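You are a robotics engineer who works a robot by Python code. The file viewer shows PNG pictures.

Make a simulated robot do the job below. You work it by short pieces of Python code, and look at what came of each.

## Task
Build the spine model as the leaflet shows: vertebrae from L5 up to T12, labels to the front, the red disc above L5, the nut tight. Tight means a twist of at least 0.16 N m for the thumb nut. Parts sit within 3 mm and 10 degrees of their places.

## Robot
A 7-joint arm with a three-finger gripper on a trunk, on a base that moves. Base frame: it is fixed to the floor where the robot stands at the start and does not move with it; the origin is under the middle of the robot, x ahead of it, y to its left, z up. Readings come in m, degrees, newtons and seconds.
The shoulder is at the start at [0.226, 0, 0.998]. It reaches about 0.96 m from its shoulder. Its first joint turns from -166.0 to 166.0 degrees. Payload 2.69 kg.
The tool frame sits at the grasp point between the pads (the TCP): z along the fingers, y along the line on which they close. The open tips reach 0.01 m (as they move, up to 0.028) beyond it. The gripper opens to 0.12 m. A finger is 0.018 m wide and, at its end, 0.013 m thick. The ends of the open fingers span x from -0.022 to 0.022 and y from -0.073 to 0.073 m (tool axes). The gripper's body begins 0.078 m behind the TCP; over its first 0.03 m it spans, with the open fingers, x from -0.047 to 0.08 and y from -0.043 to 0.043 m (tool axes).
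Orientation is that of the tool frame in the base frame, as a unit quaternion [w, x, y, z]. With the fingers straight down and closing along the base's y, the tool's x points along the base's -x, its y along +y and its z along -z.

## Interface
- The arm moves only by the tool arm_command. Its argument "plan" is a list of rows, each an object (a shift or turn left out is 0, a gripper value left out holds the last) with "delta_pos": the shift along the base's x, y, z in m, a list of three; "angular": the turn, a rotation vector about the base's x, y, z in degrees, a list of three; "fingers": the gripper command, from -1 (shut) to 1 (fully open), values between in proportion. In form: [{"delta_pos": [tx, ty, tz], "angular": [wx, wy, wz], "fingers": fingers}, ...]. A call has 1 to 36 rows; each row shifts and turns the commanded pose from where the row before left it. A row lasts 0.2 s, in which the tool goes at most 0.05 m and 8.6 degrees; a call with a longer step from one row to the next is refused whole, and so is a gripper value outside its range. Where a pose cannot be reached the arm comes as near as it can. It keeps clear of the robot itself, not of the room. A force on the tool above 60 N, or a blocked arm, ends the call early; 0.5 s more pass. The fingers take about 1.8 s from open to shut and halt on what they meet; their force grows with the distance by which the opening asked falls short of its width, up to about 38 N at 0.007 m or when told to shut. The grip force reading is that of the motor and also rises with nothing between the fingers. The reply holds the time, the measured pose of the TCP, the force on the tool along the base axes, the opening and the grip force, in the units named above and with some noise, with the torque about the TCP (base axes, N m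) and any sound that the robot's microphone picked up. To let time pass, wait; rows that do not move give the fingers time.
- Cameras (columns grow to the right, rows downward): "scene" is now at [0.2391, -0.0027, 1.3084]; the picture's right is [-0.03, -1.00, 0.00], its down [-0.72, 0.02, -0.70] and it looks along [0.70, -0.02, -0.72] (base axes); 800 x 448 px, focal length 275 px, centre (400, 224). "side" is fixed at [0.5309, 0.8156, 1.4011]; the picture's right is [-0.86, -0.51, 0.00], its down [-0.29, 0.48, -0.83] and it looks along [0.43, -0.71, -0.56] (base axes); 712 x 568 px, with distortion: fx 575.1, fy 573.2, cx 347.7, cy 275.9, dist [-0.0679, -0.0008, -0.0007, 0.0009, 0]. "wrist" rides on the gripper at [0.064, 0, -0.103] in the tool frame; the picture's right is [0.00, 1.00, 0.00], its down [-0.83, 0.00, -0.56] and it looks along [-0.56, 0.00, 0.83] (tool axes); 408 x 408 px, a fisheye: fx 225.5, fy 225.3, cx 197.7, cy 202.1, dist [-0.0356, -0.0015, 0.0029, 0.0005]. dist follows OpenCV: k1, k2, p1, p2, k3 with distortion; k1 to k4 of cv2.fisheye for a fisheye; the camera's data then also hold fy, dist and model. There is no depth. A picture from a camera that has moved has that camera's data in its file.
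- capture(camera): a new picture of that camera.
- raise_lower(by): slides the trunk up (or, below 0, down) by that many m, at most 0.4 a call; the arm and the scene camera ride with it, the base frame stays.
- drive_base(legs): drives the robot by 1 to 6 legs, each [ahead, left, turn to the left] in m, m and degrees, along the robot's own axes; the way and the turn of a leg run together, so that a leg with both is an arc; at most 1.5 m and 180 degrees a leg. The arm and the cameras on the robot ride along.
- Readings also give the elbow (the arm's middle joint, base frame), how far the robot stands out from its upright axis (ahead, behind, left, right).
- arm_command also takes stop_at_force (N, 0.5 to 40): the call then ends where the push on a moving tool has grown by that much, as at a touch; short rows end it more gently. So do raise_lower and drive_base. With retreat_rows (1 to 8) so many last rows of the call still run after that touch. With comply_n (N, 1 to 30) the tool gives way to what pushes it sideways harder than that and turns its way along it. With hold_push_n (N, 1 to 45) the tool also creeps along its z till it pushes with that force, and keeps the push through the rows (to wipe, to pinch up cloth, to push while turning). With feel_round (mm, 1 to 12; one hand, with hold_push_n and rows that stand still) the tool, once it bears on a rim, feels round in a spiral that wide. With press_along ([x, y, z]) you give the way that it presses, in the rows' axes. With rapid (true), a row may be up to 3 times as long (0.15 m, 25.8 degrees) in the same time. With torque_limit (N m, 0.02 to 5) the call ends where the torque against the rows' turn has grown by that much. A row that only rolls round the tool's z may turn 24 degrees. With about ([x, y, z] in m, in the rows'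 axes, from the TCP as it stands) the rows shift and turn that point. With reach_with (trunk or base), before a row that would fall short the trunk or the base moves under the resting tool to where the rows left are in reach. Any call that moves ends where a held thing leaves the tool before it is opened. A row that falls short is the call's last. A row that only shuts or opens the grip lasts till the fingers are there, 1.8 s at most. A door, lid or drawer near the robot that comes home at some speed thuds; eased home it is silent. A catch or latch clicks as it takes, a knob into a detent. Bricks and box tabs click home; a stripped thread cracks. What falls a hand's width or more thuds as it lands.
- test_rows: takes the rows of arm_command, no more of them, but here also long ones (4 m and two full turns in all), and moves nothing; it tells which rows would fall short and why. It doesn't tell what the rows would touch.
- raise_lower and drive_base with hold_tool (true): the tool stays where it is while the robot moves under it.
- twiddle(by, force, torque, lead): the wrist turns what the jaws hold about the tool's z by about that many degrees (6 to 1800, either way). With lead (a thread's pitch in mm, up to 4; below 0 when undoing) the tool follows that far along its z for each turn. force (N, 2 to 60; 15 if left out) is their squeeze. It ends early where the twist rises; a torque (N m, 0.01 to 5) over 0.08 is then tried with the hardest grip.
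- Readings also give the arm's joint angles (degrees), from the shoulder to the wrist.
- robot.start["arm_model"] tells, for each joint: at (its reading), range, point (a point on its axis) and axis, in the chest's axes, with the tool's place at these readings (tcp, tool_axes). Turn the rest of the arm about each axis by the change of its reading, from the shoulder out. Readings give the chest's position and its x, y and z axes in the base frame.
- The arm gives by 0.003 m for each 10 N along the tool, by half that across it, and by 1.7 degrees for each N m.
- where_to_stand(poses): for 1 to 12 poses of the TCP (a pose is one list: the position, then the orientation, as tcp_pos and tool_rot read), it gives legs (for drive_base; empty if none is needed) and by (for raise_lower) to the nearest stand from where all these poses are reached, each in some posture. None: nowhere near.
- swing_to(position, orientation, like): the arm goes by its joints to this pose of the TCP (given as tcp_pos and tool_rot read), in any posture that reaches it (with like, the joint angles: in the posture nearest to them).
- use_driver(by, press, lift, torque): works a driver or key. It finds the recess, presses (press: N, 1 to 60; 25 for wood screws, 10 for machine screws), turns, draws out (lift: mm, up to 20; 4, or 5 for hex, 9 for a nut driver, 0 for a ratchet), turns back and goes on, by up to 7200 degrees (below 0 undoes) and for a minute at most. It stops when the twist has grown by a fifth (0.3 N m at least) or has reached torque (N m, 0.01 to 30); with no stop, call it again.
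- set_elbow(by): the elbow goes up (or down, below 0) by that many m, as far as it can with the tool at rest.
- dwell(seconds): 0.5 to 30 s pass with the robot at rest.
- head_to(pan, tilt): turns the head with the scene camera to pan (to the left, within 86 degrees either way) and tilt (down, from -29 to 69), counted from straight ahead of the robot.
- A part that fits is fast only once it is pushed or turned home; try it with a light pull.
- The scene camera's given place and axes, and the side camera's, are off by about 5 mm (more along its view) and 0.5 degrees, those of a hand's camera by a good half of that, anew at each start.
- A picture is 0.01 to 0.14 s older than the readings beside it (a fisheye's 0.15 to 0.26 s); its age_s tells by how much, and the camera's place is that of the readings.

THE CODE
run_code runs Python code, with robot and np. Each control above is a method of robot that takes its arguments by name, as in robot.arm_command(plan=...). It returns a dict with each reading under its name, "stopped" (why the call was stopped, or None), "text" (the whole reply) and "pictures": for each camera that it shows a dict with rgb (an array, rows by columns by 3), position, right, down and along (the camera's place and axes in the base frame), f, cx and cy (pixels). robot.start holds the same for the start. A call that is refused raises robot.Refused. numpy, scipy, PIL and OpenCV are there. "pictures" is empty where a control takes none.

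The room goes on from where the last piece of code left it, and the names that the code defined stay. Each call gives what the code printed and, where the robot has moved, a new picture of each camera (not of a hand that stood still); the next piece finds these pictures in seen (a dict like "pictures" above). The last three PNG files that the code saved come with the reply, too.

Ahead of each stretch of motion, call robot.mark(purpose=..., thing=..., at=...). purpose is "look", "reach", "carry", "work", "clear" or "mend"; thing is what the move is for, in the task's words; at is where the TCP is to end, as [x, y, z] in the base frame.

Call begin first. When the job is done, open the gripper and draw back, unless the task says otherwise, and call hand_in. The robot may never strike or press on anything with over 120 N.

Request:
begin()

```text
The code runs in /workdir/runs/start0.
time: 0.0
tcp_pos: [0.3937, 0.3056, 1.0221]
tool_rot: [0.0, -0.001, 1.0, 0.0]
wrist_force: [-0.1, -0.7, -0.2]
moment: [0.0, -0.01, 0.02]
width: 0.1199
gripper_force: 0.1
joint angles: [6.0, 112.7, -59.6, 117.5, -54.9, 103.6, -57.9]
elbow: [0.5504, -0.0055, 1.1537]
trunk travel left (down, up): [-0.575, 0.038]
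robot x, y, heading: [-0.0007, 0.0015, -0.0]
stands out: [0.63, 0.306, 0.386, 0.306]
chest position: [0.1259, 0.0008, 0.998]
chest axes: [[1.0, 0.0, 0.0], [0.0, 1.0, 0.0], [0.0, 0.0, 1.0]]
head pan, tilt: [-1.8, 45.8]
at 0 s; pictures: scene, wrist, side
```

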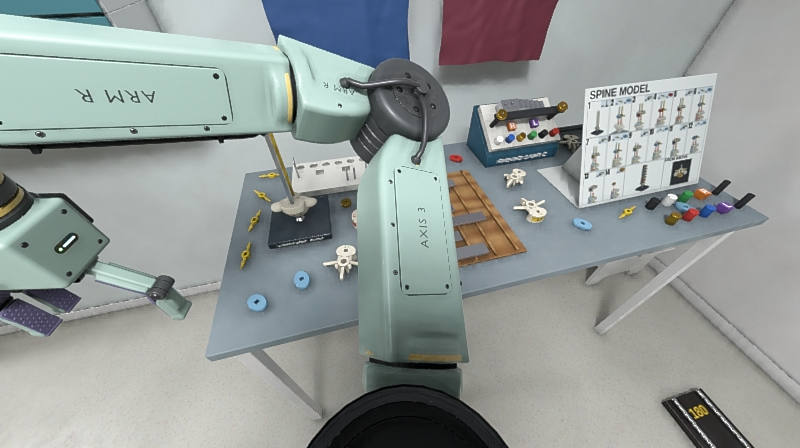

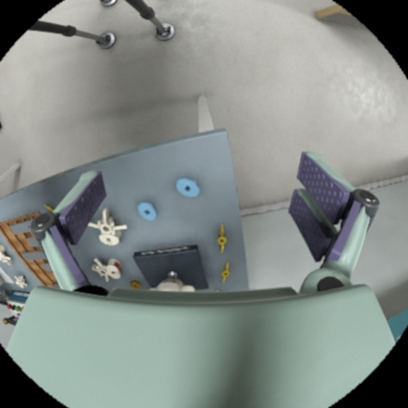

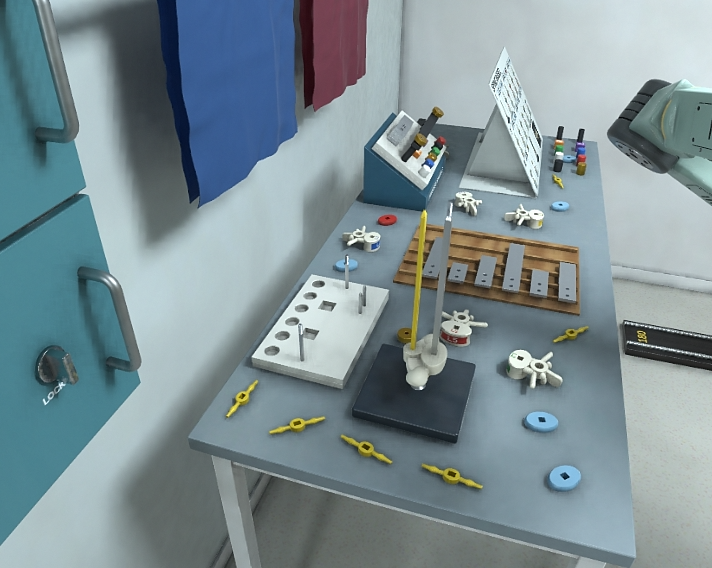

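```python
import numpy as np, cv2, os
from PIL import Image
print(os.getcwd())
S=robot.start
print(S.keys())
for k,v in S.items():
    if k not in('pictures',): print(k, v)
for c,p in S['pictures'].items():
    print(c,{k:v for k,v in p.items() if k!='rgb'})
def crop(p,x0,y0,x1,y1,s,name):
    im=p['rgb'] if isinstance(p,dict) else p
    im=im[y0:y1,x0:x1]
    im=cv2.resize(im,None,fx=s,fy=s,interpolation=cv2.INTER_CUBIC)
    Image.fromarray(im).save(name)
P=S['pictures']
crop(P['scene'],570,60,730,220,6,'a.png')
crop(P['side'],200,180,620,520,3,'b.png')
crop(P['scene'],200,130,660,330,3,'c.png')
```

```text
/workdir/runs/start0
dict_keys(['stopped', 'text', 'time', 'tcp_pos', 'tool_rot', 'wrist_force', 'moment', 'width', 'gripper_force', 'joint angles', 'elbow', 'trunk travel left (down, up)', 'robot x, y, heading', 'stands out', 'chest position', 'chest axes', 'head pan, tilt', 'pictures', 'arm_model'])
stopped None
text time: 0.0
tcp_pos: [0.3937, 0.3056, 1.0221]
tool_rot: [0.0, -0.001, 1.0, 0.0]
wrist_force: [-0.1, -0.7, -0.2]
moment: [0.0, -0.01, 0.02]
width: 0.1199
gripper_force: 0.1
joint angles: [6.0, 112.7, -59.6, 117.5, -54.9, 103.6, -57.9]
elbow: [0.5504, -0.0055, 1.1537]
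trunk travel left (down, up): [-0.575, 0.038]
robot x, y, heading: [-0.0007, 0.0015, -0.0]
stands out: [0.63, 0.306, 0.386, 0.306]
chest position: [0.1259, 0.0008, 0.998]
chest axes: [[1.0, 0.0, 0.0], [0.0, 1.0, 0.0], [0.0, 0.0, 1.0]]
head pan, tilt: [-1.8, 45.8]
time 0.0
tcp_pos [0.3937, 0.3056, 1.0221]
tool_rot [0.0, -0.001, 1.0, 0.0]
wrist_force [-0.1, -0.7, -0.2]
moment [0.0, -0.01, 0.02]
width 0.1199
gripper_force 0.1
joint angles [6.0, 112.7, -59.6, 117.5, -54.9, 103.6, -57.9]
elbow [0.5504, -0.0055, 1.1537]
trunk travel left (down, up) [-0.575, 0.038]
robot x, y, heading [-0.0007, 0.0015, -0.0]
stands out [0.63, 0.306, 0.386, 0.306]
chest position [0.1259, 0.0008, 0.998]
chest axes [[1.0, 0.0, 0.0], [0.0, 1.0, 0.0], [0.0, 0.0, 1.0]]
head pan, tilt [-1.8, 45.8]
arm_model {'at': [5.98, 112.74, -59.57, 117.47, -54.93, 103.63, -57.92], 'range': [[-164.0, 164.0], [-66.0, 124.0], [-147.0, 147.0], [2.0, 147.0], [-164.0, 164.0], [-115.0, 115.0], [-172.0, 172.0]], 'point': [[0.1, 0.0, 0.1], [0.1, 0.0, 0.0], [0.1991, -0.0104, 0.0418], [0.4265, -0.0036, 0.1557], [0.3941, 0.1025, 0.2026], [0.2677, 0.304, 0.2604], [0.2677, 0.3041, 0.1904]], 'axis': [[0.0, 0.0, -1.0], [-0.1043, -0.9945, 0.0], [0.9172, -0.0962, 0.3866], [-0.3843, -0.469, 0.7952], [-0.5161, 0.8233, 0.2362], [-0.8473, -0.5311, -0.0002], [-0.0001, 0.0006, -1.0]], 'slides': [False, False, False, False, False, False, False], 'tcp': [0.2677, 0.3042, 0.025], 'tool_axes': [[-1.0, 0.0, 0.0001], [0.0, 1.0, 0.0006], [-0.0001, 0.0006, -1.0]]}
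scene {'position': array([ 0.2391, -0.0027,  1.3084]), 'right': array([-0.032 , -0.9995,  0.    ]), 'down': array([-0.7168,  0.0229, -0.6969]), 'along': array([ 0.6965, -0.0223, -0.7172]), 'f': 274.9, 'cx': 400.0, 'cy': 224.0, 'age_s': 0.039}
wrist {'position': array([0.3292, 0.3034, 1.1267]), 'right': array([-3.6e-03,  1.0e+00, -7.0e-04]), 'down': array([0.8317, 0.0035, 0.5552]), 'along': array([ 0.5552,  0.0014, -0.8317]), 'f': 225.5, 'cx': 197.7, 'cy': 202.1, 'fy': 225.3, 'dist': array([-0.0356, -0.0015,  0.0029,  0.0005]), 'model': 'fisheye', 'age_s': 0.162}
side {'position': array([0.5309, 0.8156, 1.4011]), 'right': array([-0.859, -0.512,  0.   ]), 'down': array([-0.2854,  0.4787, -0.8303]), 'along': array([ 0.4251, -0.7132, -0.5573]), 'f': 575.1, 'cx': 347.7, 'cy': 275.9, 'fy': 573.2, 'dist': array([-0.0679, -0.0008, -0.0007,  0.0009,  0.    ]), 'model': 'radial', 'age_s': 0.1}
at 0 s; pictures: a.png, b.png, c.png
```

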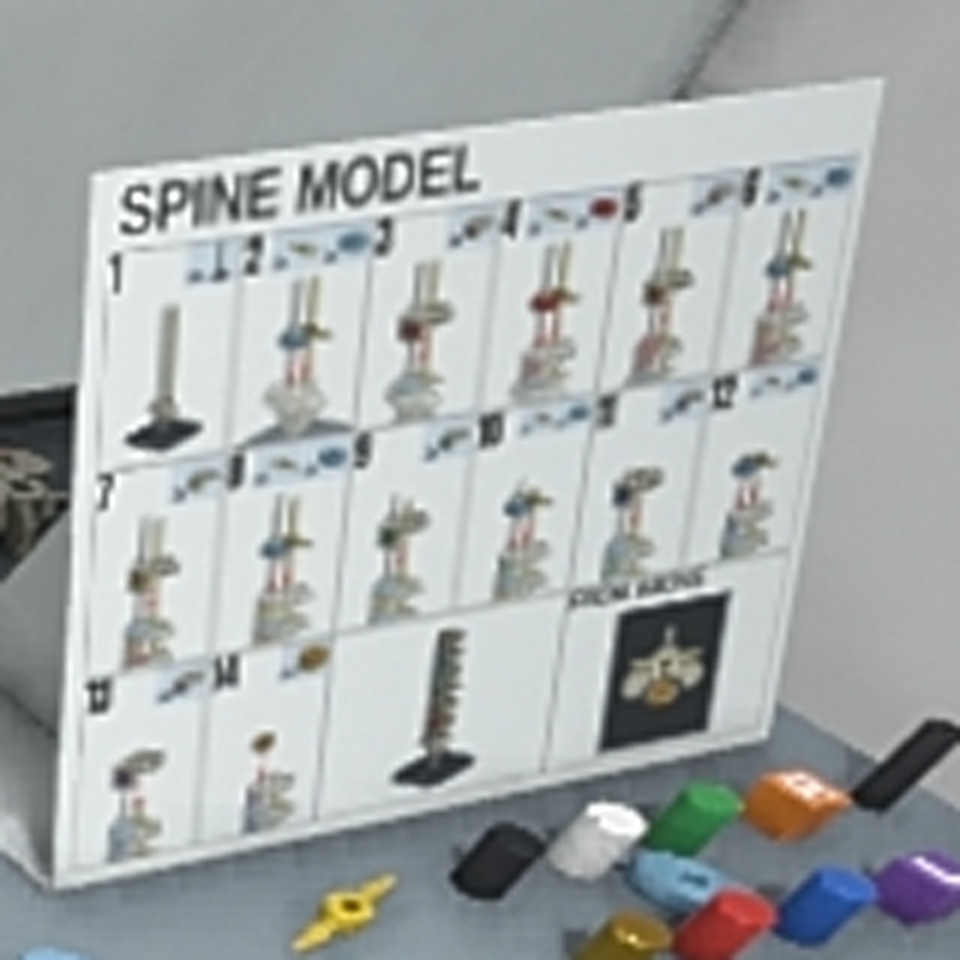

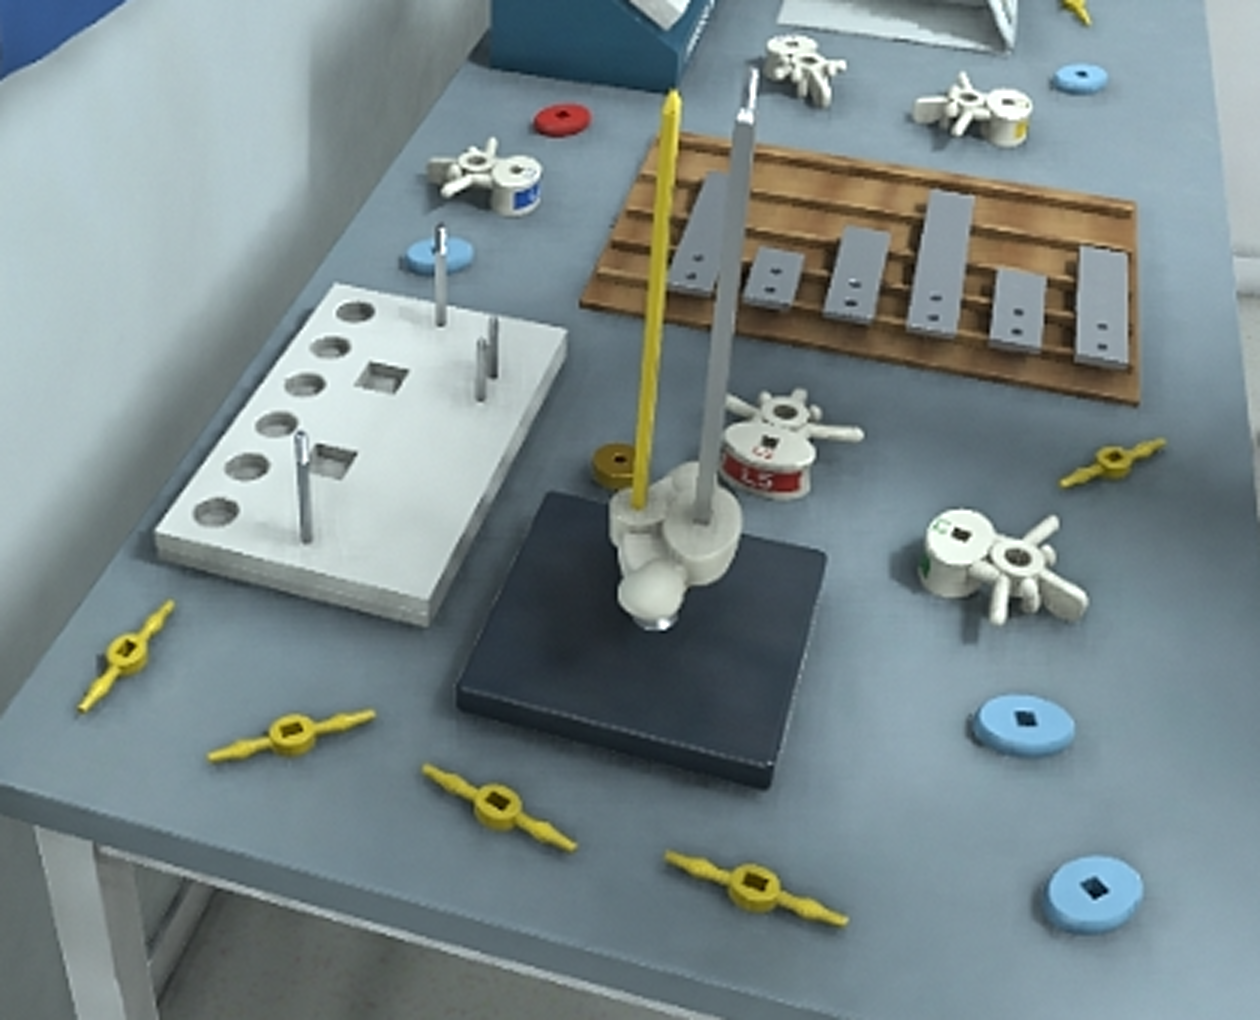

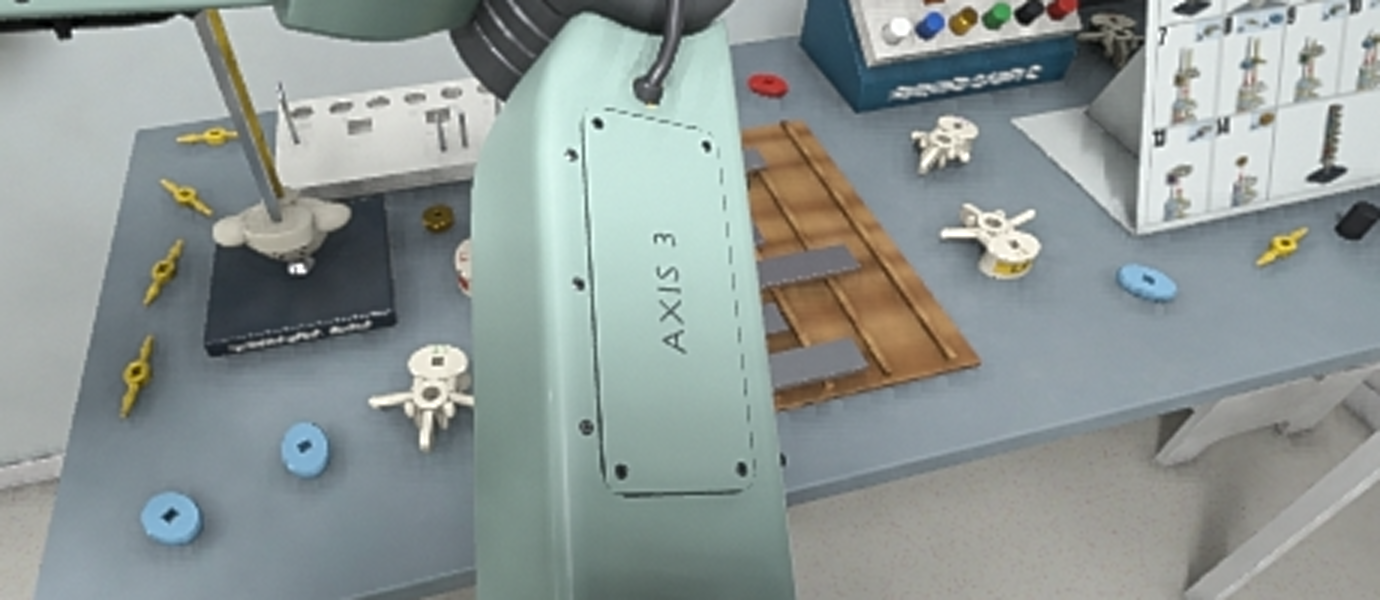

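```python
from scipy.spatial.transform import Rotation as Rot
from scipy.optimize import least_squares
def camR(p): 
    R=np.array([p['right'],p['down'],p['along']]).T
    u,s,vt=np.linalg.svd(R); return u@vt
def Kd(p):
    K=np.array([[p['f'],0,p['cx']],[0,p.get('fy',p['f']),p['cy']],[0,0,1.]])
    return K,np.array(p.get('dist',np.zeros(5)),float)
def ray(p,uv):
    K,d=Kd(p); uv=np.array(uv,float).reshape(-1,1,2)
    if p.get('model')=='fisheye': n=cv2.fisheye.undistortPoints(uv,K,d)
    else: n=cv2.undistortPoints(uv,K,d)
    n=n.reshape(-1,2); v=np.c_[n,np.ones(len(n))]@camR(p).T
    v/=np.linalg.norm(v,axis=1)[:,None]
    return v[0] if len(v)==1 else v
def proj(p,X):
    X=np.array(X,float); one=X.ndim==1
    X=X.reshape(-1,3); c=(X-p['position'])@camR(p)
    K,d=Kd(p)
    if p.get('model')=='fisheye':
        r=np.hypot(c[:,0],c[:,1]); th=np.arctan2(r,c[:,2]); thd=th*(1+d[0]*th**2+d[1]*th**4+d[2]*th**6+d[3]*th**8)
        s=thd/np.maximum(r,1e-12); uv=np.c_[K[0,0]*c[:,0]*s+K[0,2],K[1,1]*c[:,1]*s+K[1,2]]
    else:
        x=c[:,0]/c[:,2];y=c[:,1]/c[:,2];r2=x*x+y*y
        f=1+d[0]*r2+d[1]*r2**2+d[4]*r2**3
        xd=x*f+2*d[2]*x*y+d[3]*(r2+2*x*x); yd=y*f+d[2]*(r2+2*y*y)+2*d[3]*x*y
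        uv=np.c_[K[0,0]*xd+K[0,2],K[1,1]*yd+K[1,2]]
    return uv[0] if one else uv
def onz(p,uv,z):
    v=ray(p,uv); 
    if v.ndim==1: return p['position']+v*(z-p['position'][2])/v[2]
    return p['position']+v*((z-p['position'][2])/v[:,2])[:,None]
def tri(obs):
    A=np.zeros((3,3));b=np.zeros(3)
    for p,uv in obs:
        v=ray(p,uv);M=np.eye(3)-np.outer(v,v);A+=M;b+=M@p['position']
    X=np.linalg.solve(A,b)
    return X,[np.round(proj(p,X)-uv,1) for p,uv in obs]
np.set_printoptions(precision=4,suppress=True,linewidth=160)
sc,sd,wr=P['scene'],P['side'],P['wrist']
pairs={'disc1':((256.7,301.5),(565,476)),'disc2':((301.5,278.5),(542,419.5)),'n1':((245.5,254.5),(452,474.5)),'n2':((254.5,220.5),(366,447.5)),'n3':((262,195),(297,424)),'n4':((271.5,175),(242.5,397)),'nut':((345.7,201.5),(406,333)),'green':((345.7,250.3),(520.5,358)),'red':((456,157.5),(387.5,218.5)),'yel':((538,211.5),(536,213.5)),'d3':((582.5,223),(560.3,205)),'n6':((627.5,212),(558,181.5)),'v':((518.5,172.5),(463.5,194.5)),'tablecorner':((206,358),(635,558)),'tablecorner2':((245.5,173.5),(189,437))}
for k,(a,b) in pairs.items(): print(k,*tri([(sc,a),(sd,b)]))
crop(sd,350,90,620,260,5,'a.png')
crop(sc,440,90,780,260,4,'b.png')
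crop(wr,0,150,260,330,5,'c.png')
```

```text
disc1 [0.5274 0.2843 0.7899] [array([-0.4,  0.8]), array([-1. , -1.1])]
disc2 [0.5797 0.2039 0.7901] [array([-0.4,  0.9]), array([-1. , -1.2])]
n1 [0.6535 0.3525 0.7879] [array([-0.3,  0.5]), array([-0.7, -0.9])]
n2 [0.769  0.3698 0.7873] [array([-0.2,  0.4]), array([-0.5, -0.9])]
n3 [0.8725 0.3826 0.788 ] [array([-0.3,  0.9]), array([-0.8, -1.7])]
n4 [0.9693 0.3825 0.7895] [array([-0.2,  0.8]), array([-0.7, -1.6])]
nut [0.8272 0.1326 0.7947] [array([-0.3,  1.1]), array([-0.8, -1.7])]
green [0.6421 0.1114 0.8065] [array([-0.4,  1.1]), array([-0.9, -1.5])]
red [ 1.0439 -0.2177  0.7913] [array([-0.5,  1.5]), array([-0.6, -2.2])]
yel [ 0.755  -0.383   0.8069] [array([-0.6,  1.5]), array([-0.6, -1.8])]
d3 [ 0.7242 -0.4949  0.7895] [array([-0.8,  2. ]), array([-0.7, -2.2])]
n6 [ 0.7643 -0.6416  0.7854] [array([-1.2,  2.3]), array([-0.6, -2.5])]
v [ 0.9305 -0.3897  0.8071] [array([-0.5,  1.3]), array([-0.4, -1.7])]
tablecorner [0.4255 0.3476 0.7751] [array([-0. ,  0.1]), array([-0.1, -0.1])]
tablecorner2 [0.9902 0.4748 0.7818] [array([-0.3,  0.9]), array([-0.9, -2.1])]
at 0 s; pictures: a.png, b.png, c.png
```

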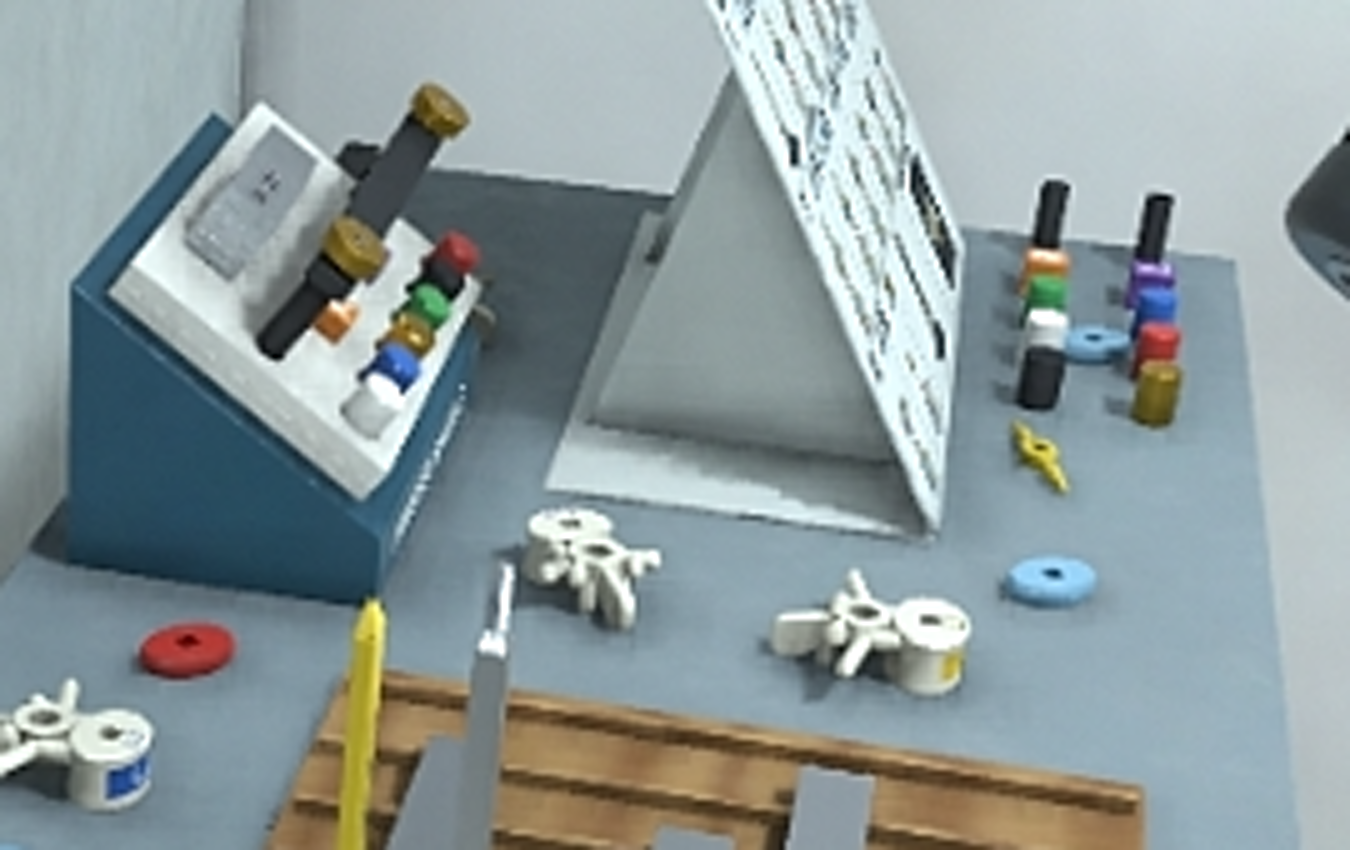

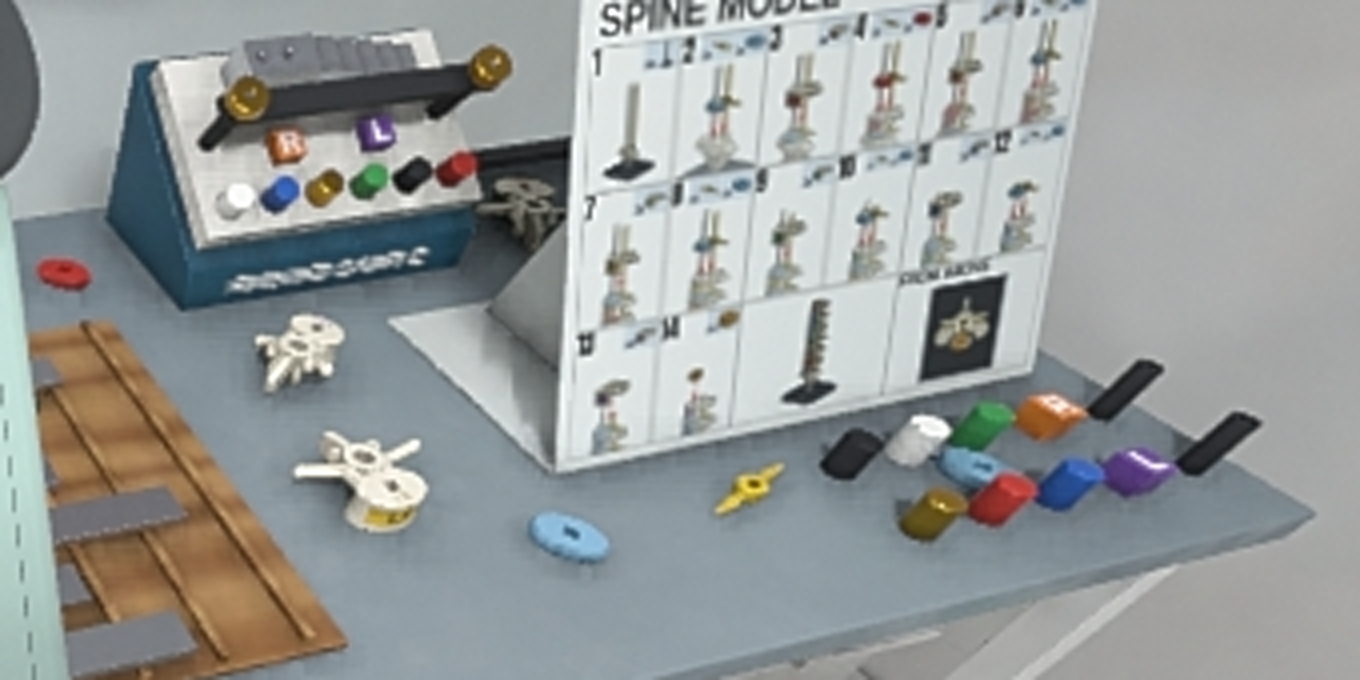

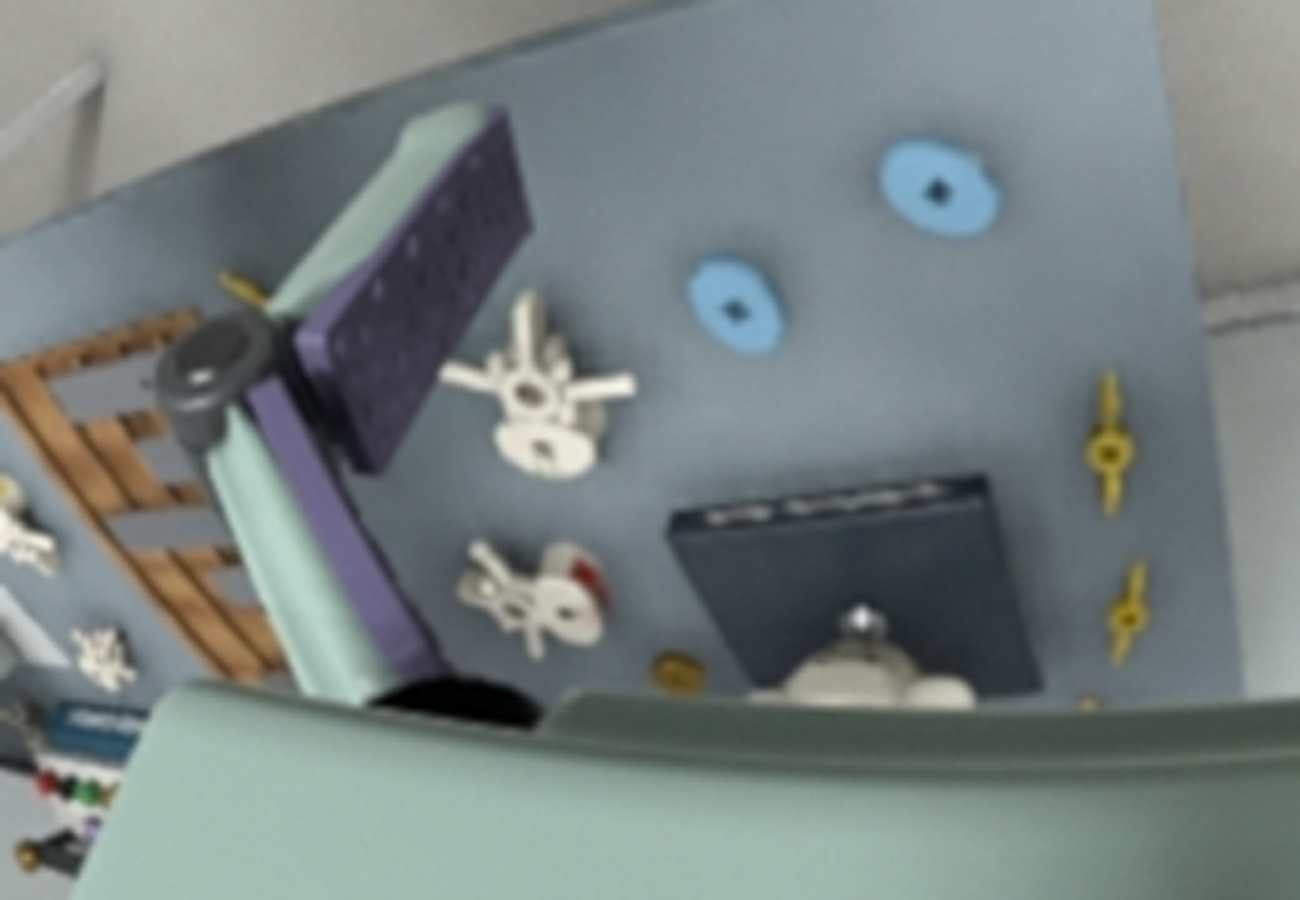

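```python
def cap(c,n=1):
    ps=[robot.capture(camera=c)['pictures'][c] for i in range(n)]
    p=dict(ps[-1]); p['rgbf']=np.mean([q['rgb'].astype(np.float32) for q in ps],0); p['rgb']=np.clip(p['rgbf']+.5,0,255).astype(np.uint8)
    for k in('position','right','down','along'): p[k]=np.mean([q[k] for q in ps],0)
    p['all']=[q['position'] for q in ps]
    return p
import time
t=time.time()
sd0=cap('side',6); sc0=cap('scene',6); wr0=cap('wrist',6)
print(time.time()-t)
print(np.array(wr0['all']),np.array(sc0['all']))
def ortho(p,c,z,half,res=0.00025):
    # top view: up=+x, left=+y
    n=int(2*half/res); g=(np.arange(n)-(n-1)/2)*res
    X=c[0]-g[:,None]+0*g[None,:]; Y=c[1]-g[None,:]+0*g[:,None]
    uv=proj(p,np.c_[X.ravel(),Y.ravel(),np.full(n*n,z)]).astype(np.float32).reshape(n,n,2)
    return cv2.remap(p['rgb'],uv[...,0],uv[...,1],cv2.INTER_CUBIC)
def tile(ims,nc,name):
    h,w=ims[0].shape[:2]; nr=-(-len(ims)//nc); o=np.zeros((nr*h,nc*w,3),np.uint8)
    for i,m in enumerate(ims): o[i//nc*h:(i//nc+1)*h,i%nc*w:(i%nc+1)*w]=m
    Image.fromarray(o).save(name)
items={'disc1':(565,476),'disc2':(542,419.5),'disc3':(560.3,205),'disc4':(346,263),'disc5':(568.5,158),'red':(387.5,218.5),'n1':(452,474.5),'n2':(366,447.5),'n3':(297,424),'n4':(242.5,397),'n5':(571,333),'n6':(558,181.5)}
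pos={k:onz(sd0,v,0.79) for k,v in items.items()}
for k in pos: print(k,pos[k])
tile([ortho(sd0,pos[k],0.79,0.045,0.00025) for k in items],4,'a.png')
print('far',onz(sc0,(570,137),0.806))
print('rod base',tri([(sc0,(292,203.3)),(sd0,(434.3,353))]))
print('cord base',tri([(sc0,(293.5,196)),(sd0,(413,348))]))
crop(sc0,570,65,730,215,8,'b.png')
crop(sd0,380,190,490,410,6,'c.png')
```

```text
9.997268676757812
[[0.3292 0.3034 1.1267]
 [0.3292 0.3034 1.1267]
 [0.3292 0.3034 1.1267]
 [0.3292 0.3034 1.1267]
 [0.3292 0.3034 1.1267]
 [0.3292 0.3034 1.1267]] [[ 0.2391 -0.0027  1.3084]
 [ 0.2391 -0.0027  1.3084]
 [ 0.2391 -0.0027  1.3084]
 [ 0.2391 -0.0027  1.3084]
 [ 0.2391 -0.0027  1.3084]
 [ 0.2391 -0.0027  1.3084]]
disc1 [0.5259 0.2854 0.79  ]
disc2 [0.5779 0.2054 0.79  ]
disc3 [ 0.7197 -0.4829  0.79  ]
disc4 [ 1.0234 -0.0041  0.79  ]
disc5 [ 0.7705 -0.7923  0.79  ]
red [ 1.039  -0.2112  0.79  ]
n1 [0.6518 0.355  0.79  ]
n2 [0.7667 0.3727 0.79  ]
n3 [0.8685 0.3861 0.79  ]
n4 [0.9661 0.3849 0.79  ]
n5 [ 0.5875 -0.0098  0.79  ]
n6 [ 0.7573 -0.6157  0.79  ]
far [ 1.1532 -0.6579  0.806 ]
rod base (array([0.7364, 0.2392, 0.872 ]), [array([-0.3,  1. ]), array([-0.8, -1.6])])
cord base (array([0.7666, 0.2432, 0.8701]), [array([-0.2,  0.8]), array([-0.6, -1.3])])
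at 0 s; pictures: a.png, b.png, c.png
```

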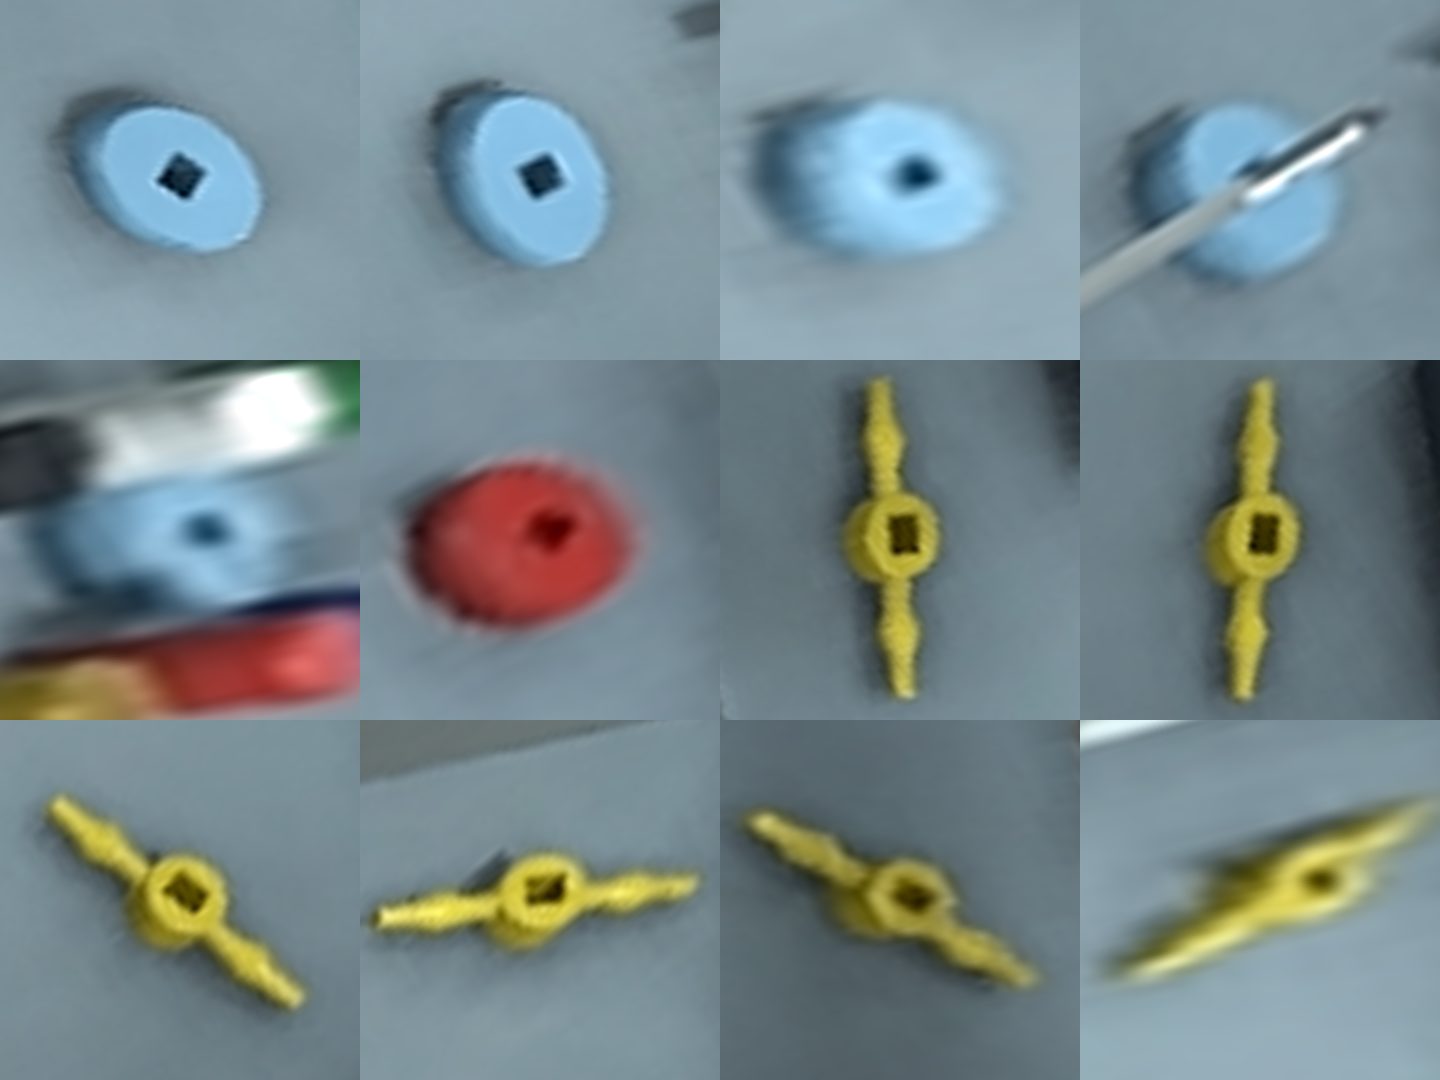

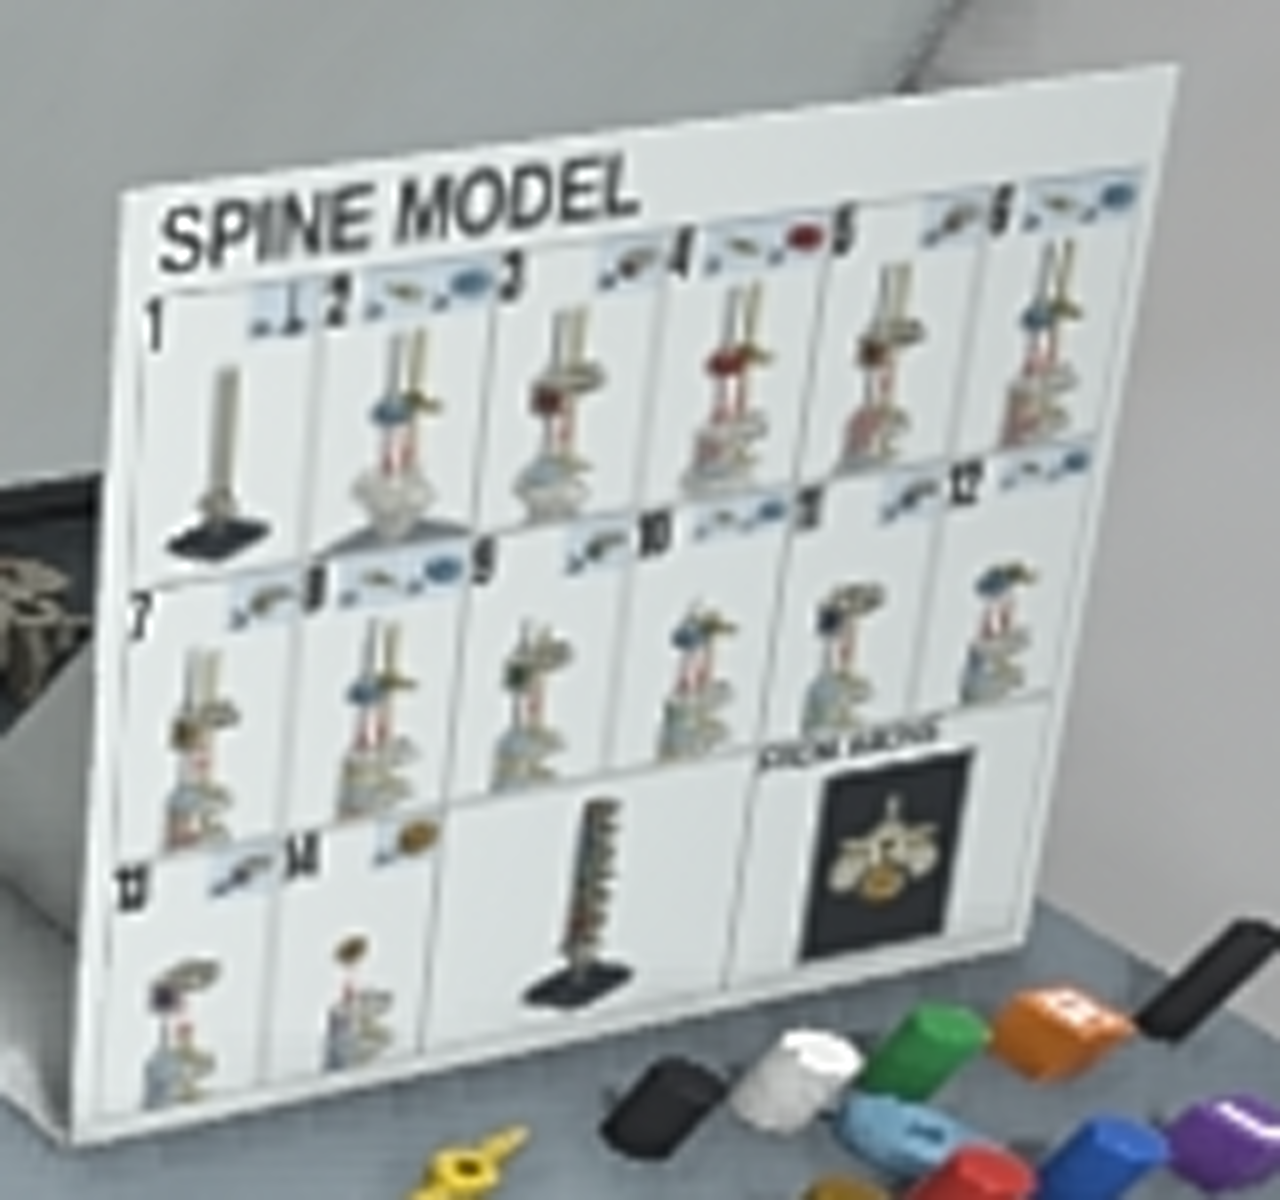

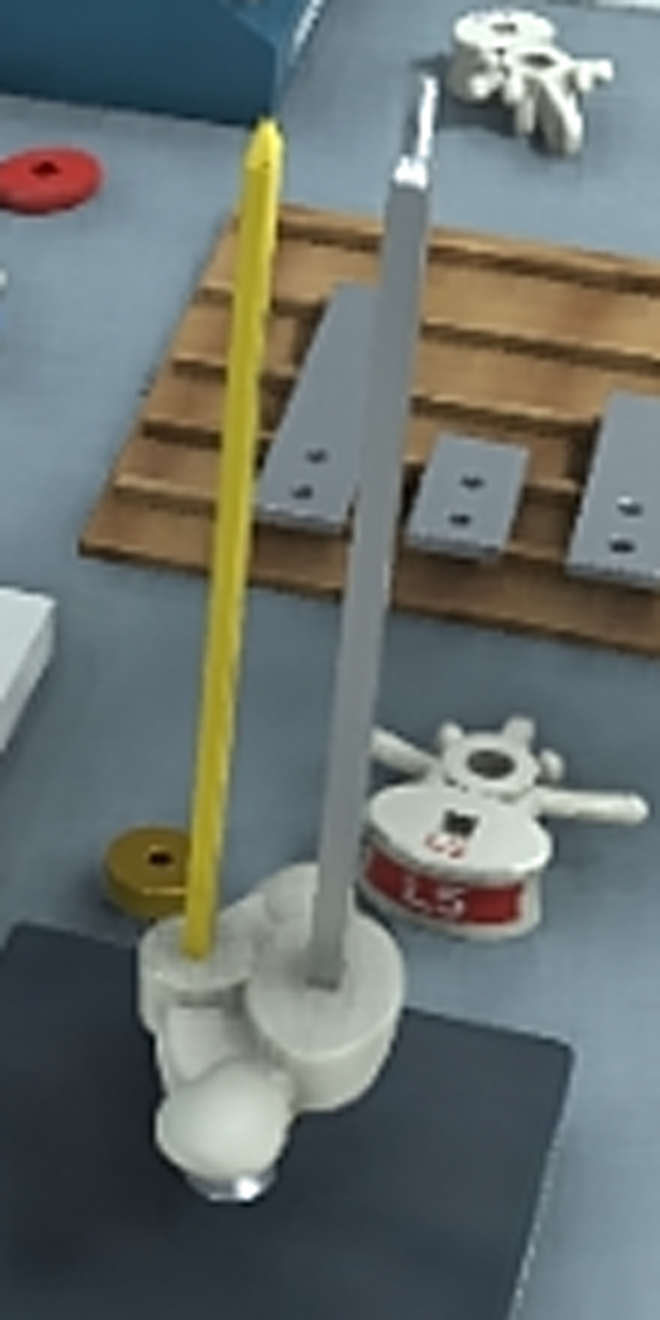

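```python
def vert(p,uv,xy):
    f=lambda z: proj(p,[xy[0],xy[1],z[0]])-np.array(uv)
    r=least_squares(f,[1.0]); return r.x[0],r.fun
rb=onz(sd0,(434.0,352.5),0.872); cb=onz(sd0,(413,348),0.872)
print(rb,cb,np.linalg.norm(rb-cb))
print('stud top',vert(sd0,(450.2,203),rb),'shoulder',vert(sd0,(448.3,218.5),rb),'cord tip',vert(sd0,(424.3,209.8),cb),'cord shoulder',vert(sd0,(423.5,216),cb))
# base plate corners (top)
cs={'FL':((268.3,245.3),(457.5,434.5)),'FR':((331.5,234.2),(475,364)),'BR':((328.3,195.3),(382,344))}
for k,(a,b) in cs.items(): print(k,*tri([(sc0,a),(sd0,b)]))
for uv in [(457.5,434.5),(475,364),(382,344),(352.5,408)]: print(onz(sd0,uv,0.796))
crop(sd0,330,320,600,500,5,'a.png')
crop(sc0,220,150,380,320,7,'b.png')
crop(wr0,0,0,408,408,3,'c.png')
```

```text
[0.7348 0.241  0.872 ] [0.7638 0.2472 0.872 ] 0.02970404387806628
stud top (np.float64(1.1015498346148422), array([0.4348, 0.0472])) shoulder (np.float64(1.0811879410419494), array([0.6456, 0.0704])) cord tip (np.float64(1.0877589839564648), array([0.2831, 0.0232])) cord shoulder (np.float64(1.0794356020300222), array([0.5724, 0.047 ]))
FL [0.6692 0.2989 0.8011] [array([-0.2,  0.5]), array([-0.6, -0.9])]
FR [0.6996 0.1533 0.8003] [array([-0.3,  0.9]), array([-0.8, -1.4])]
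BR [0.846  0.1833 0.8014] [array([-0.5,  1.5]), array([-1.1, -2.5])]
[0.6692 0.2955 0.796 ]
[0.6986 0.1509 0.796 ]
[0.8444 0.1822 0.796 ]
[0.815  0.3258 0.796 ]
at 0 s; pictures: a.png, b.png, c.png
```

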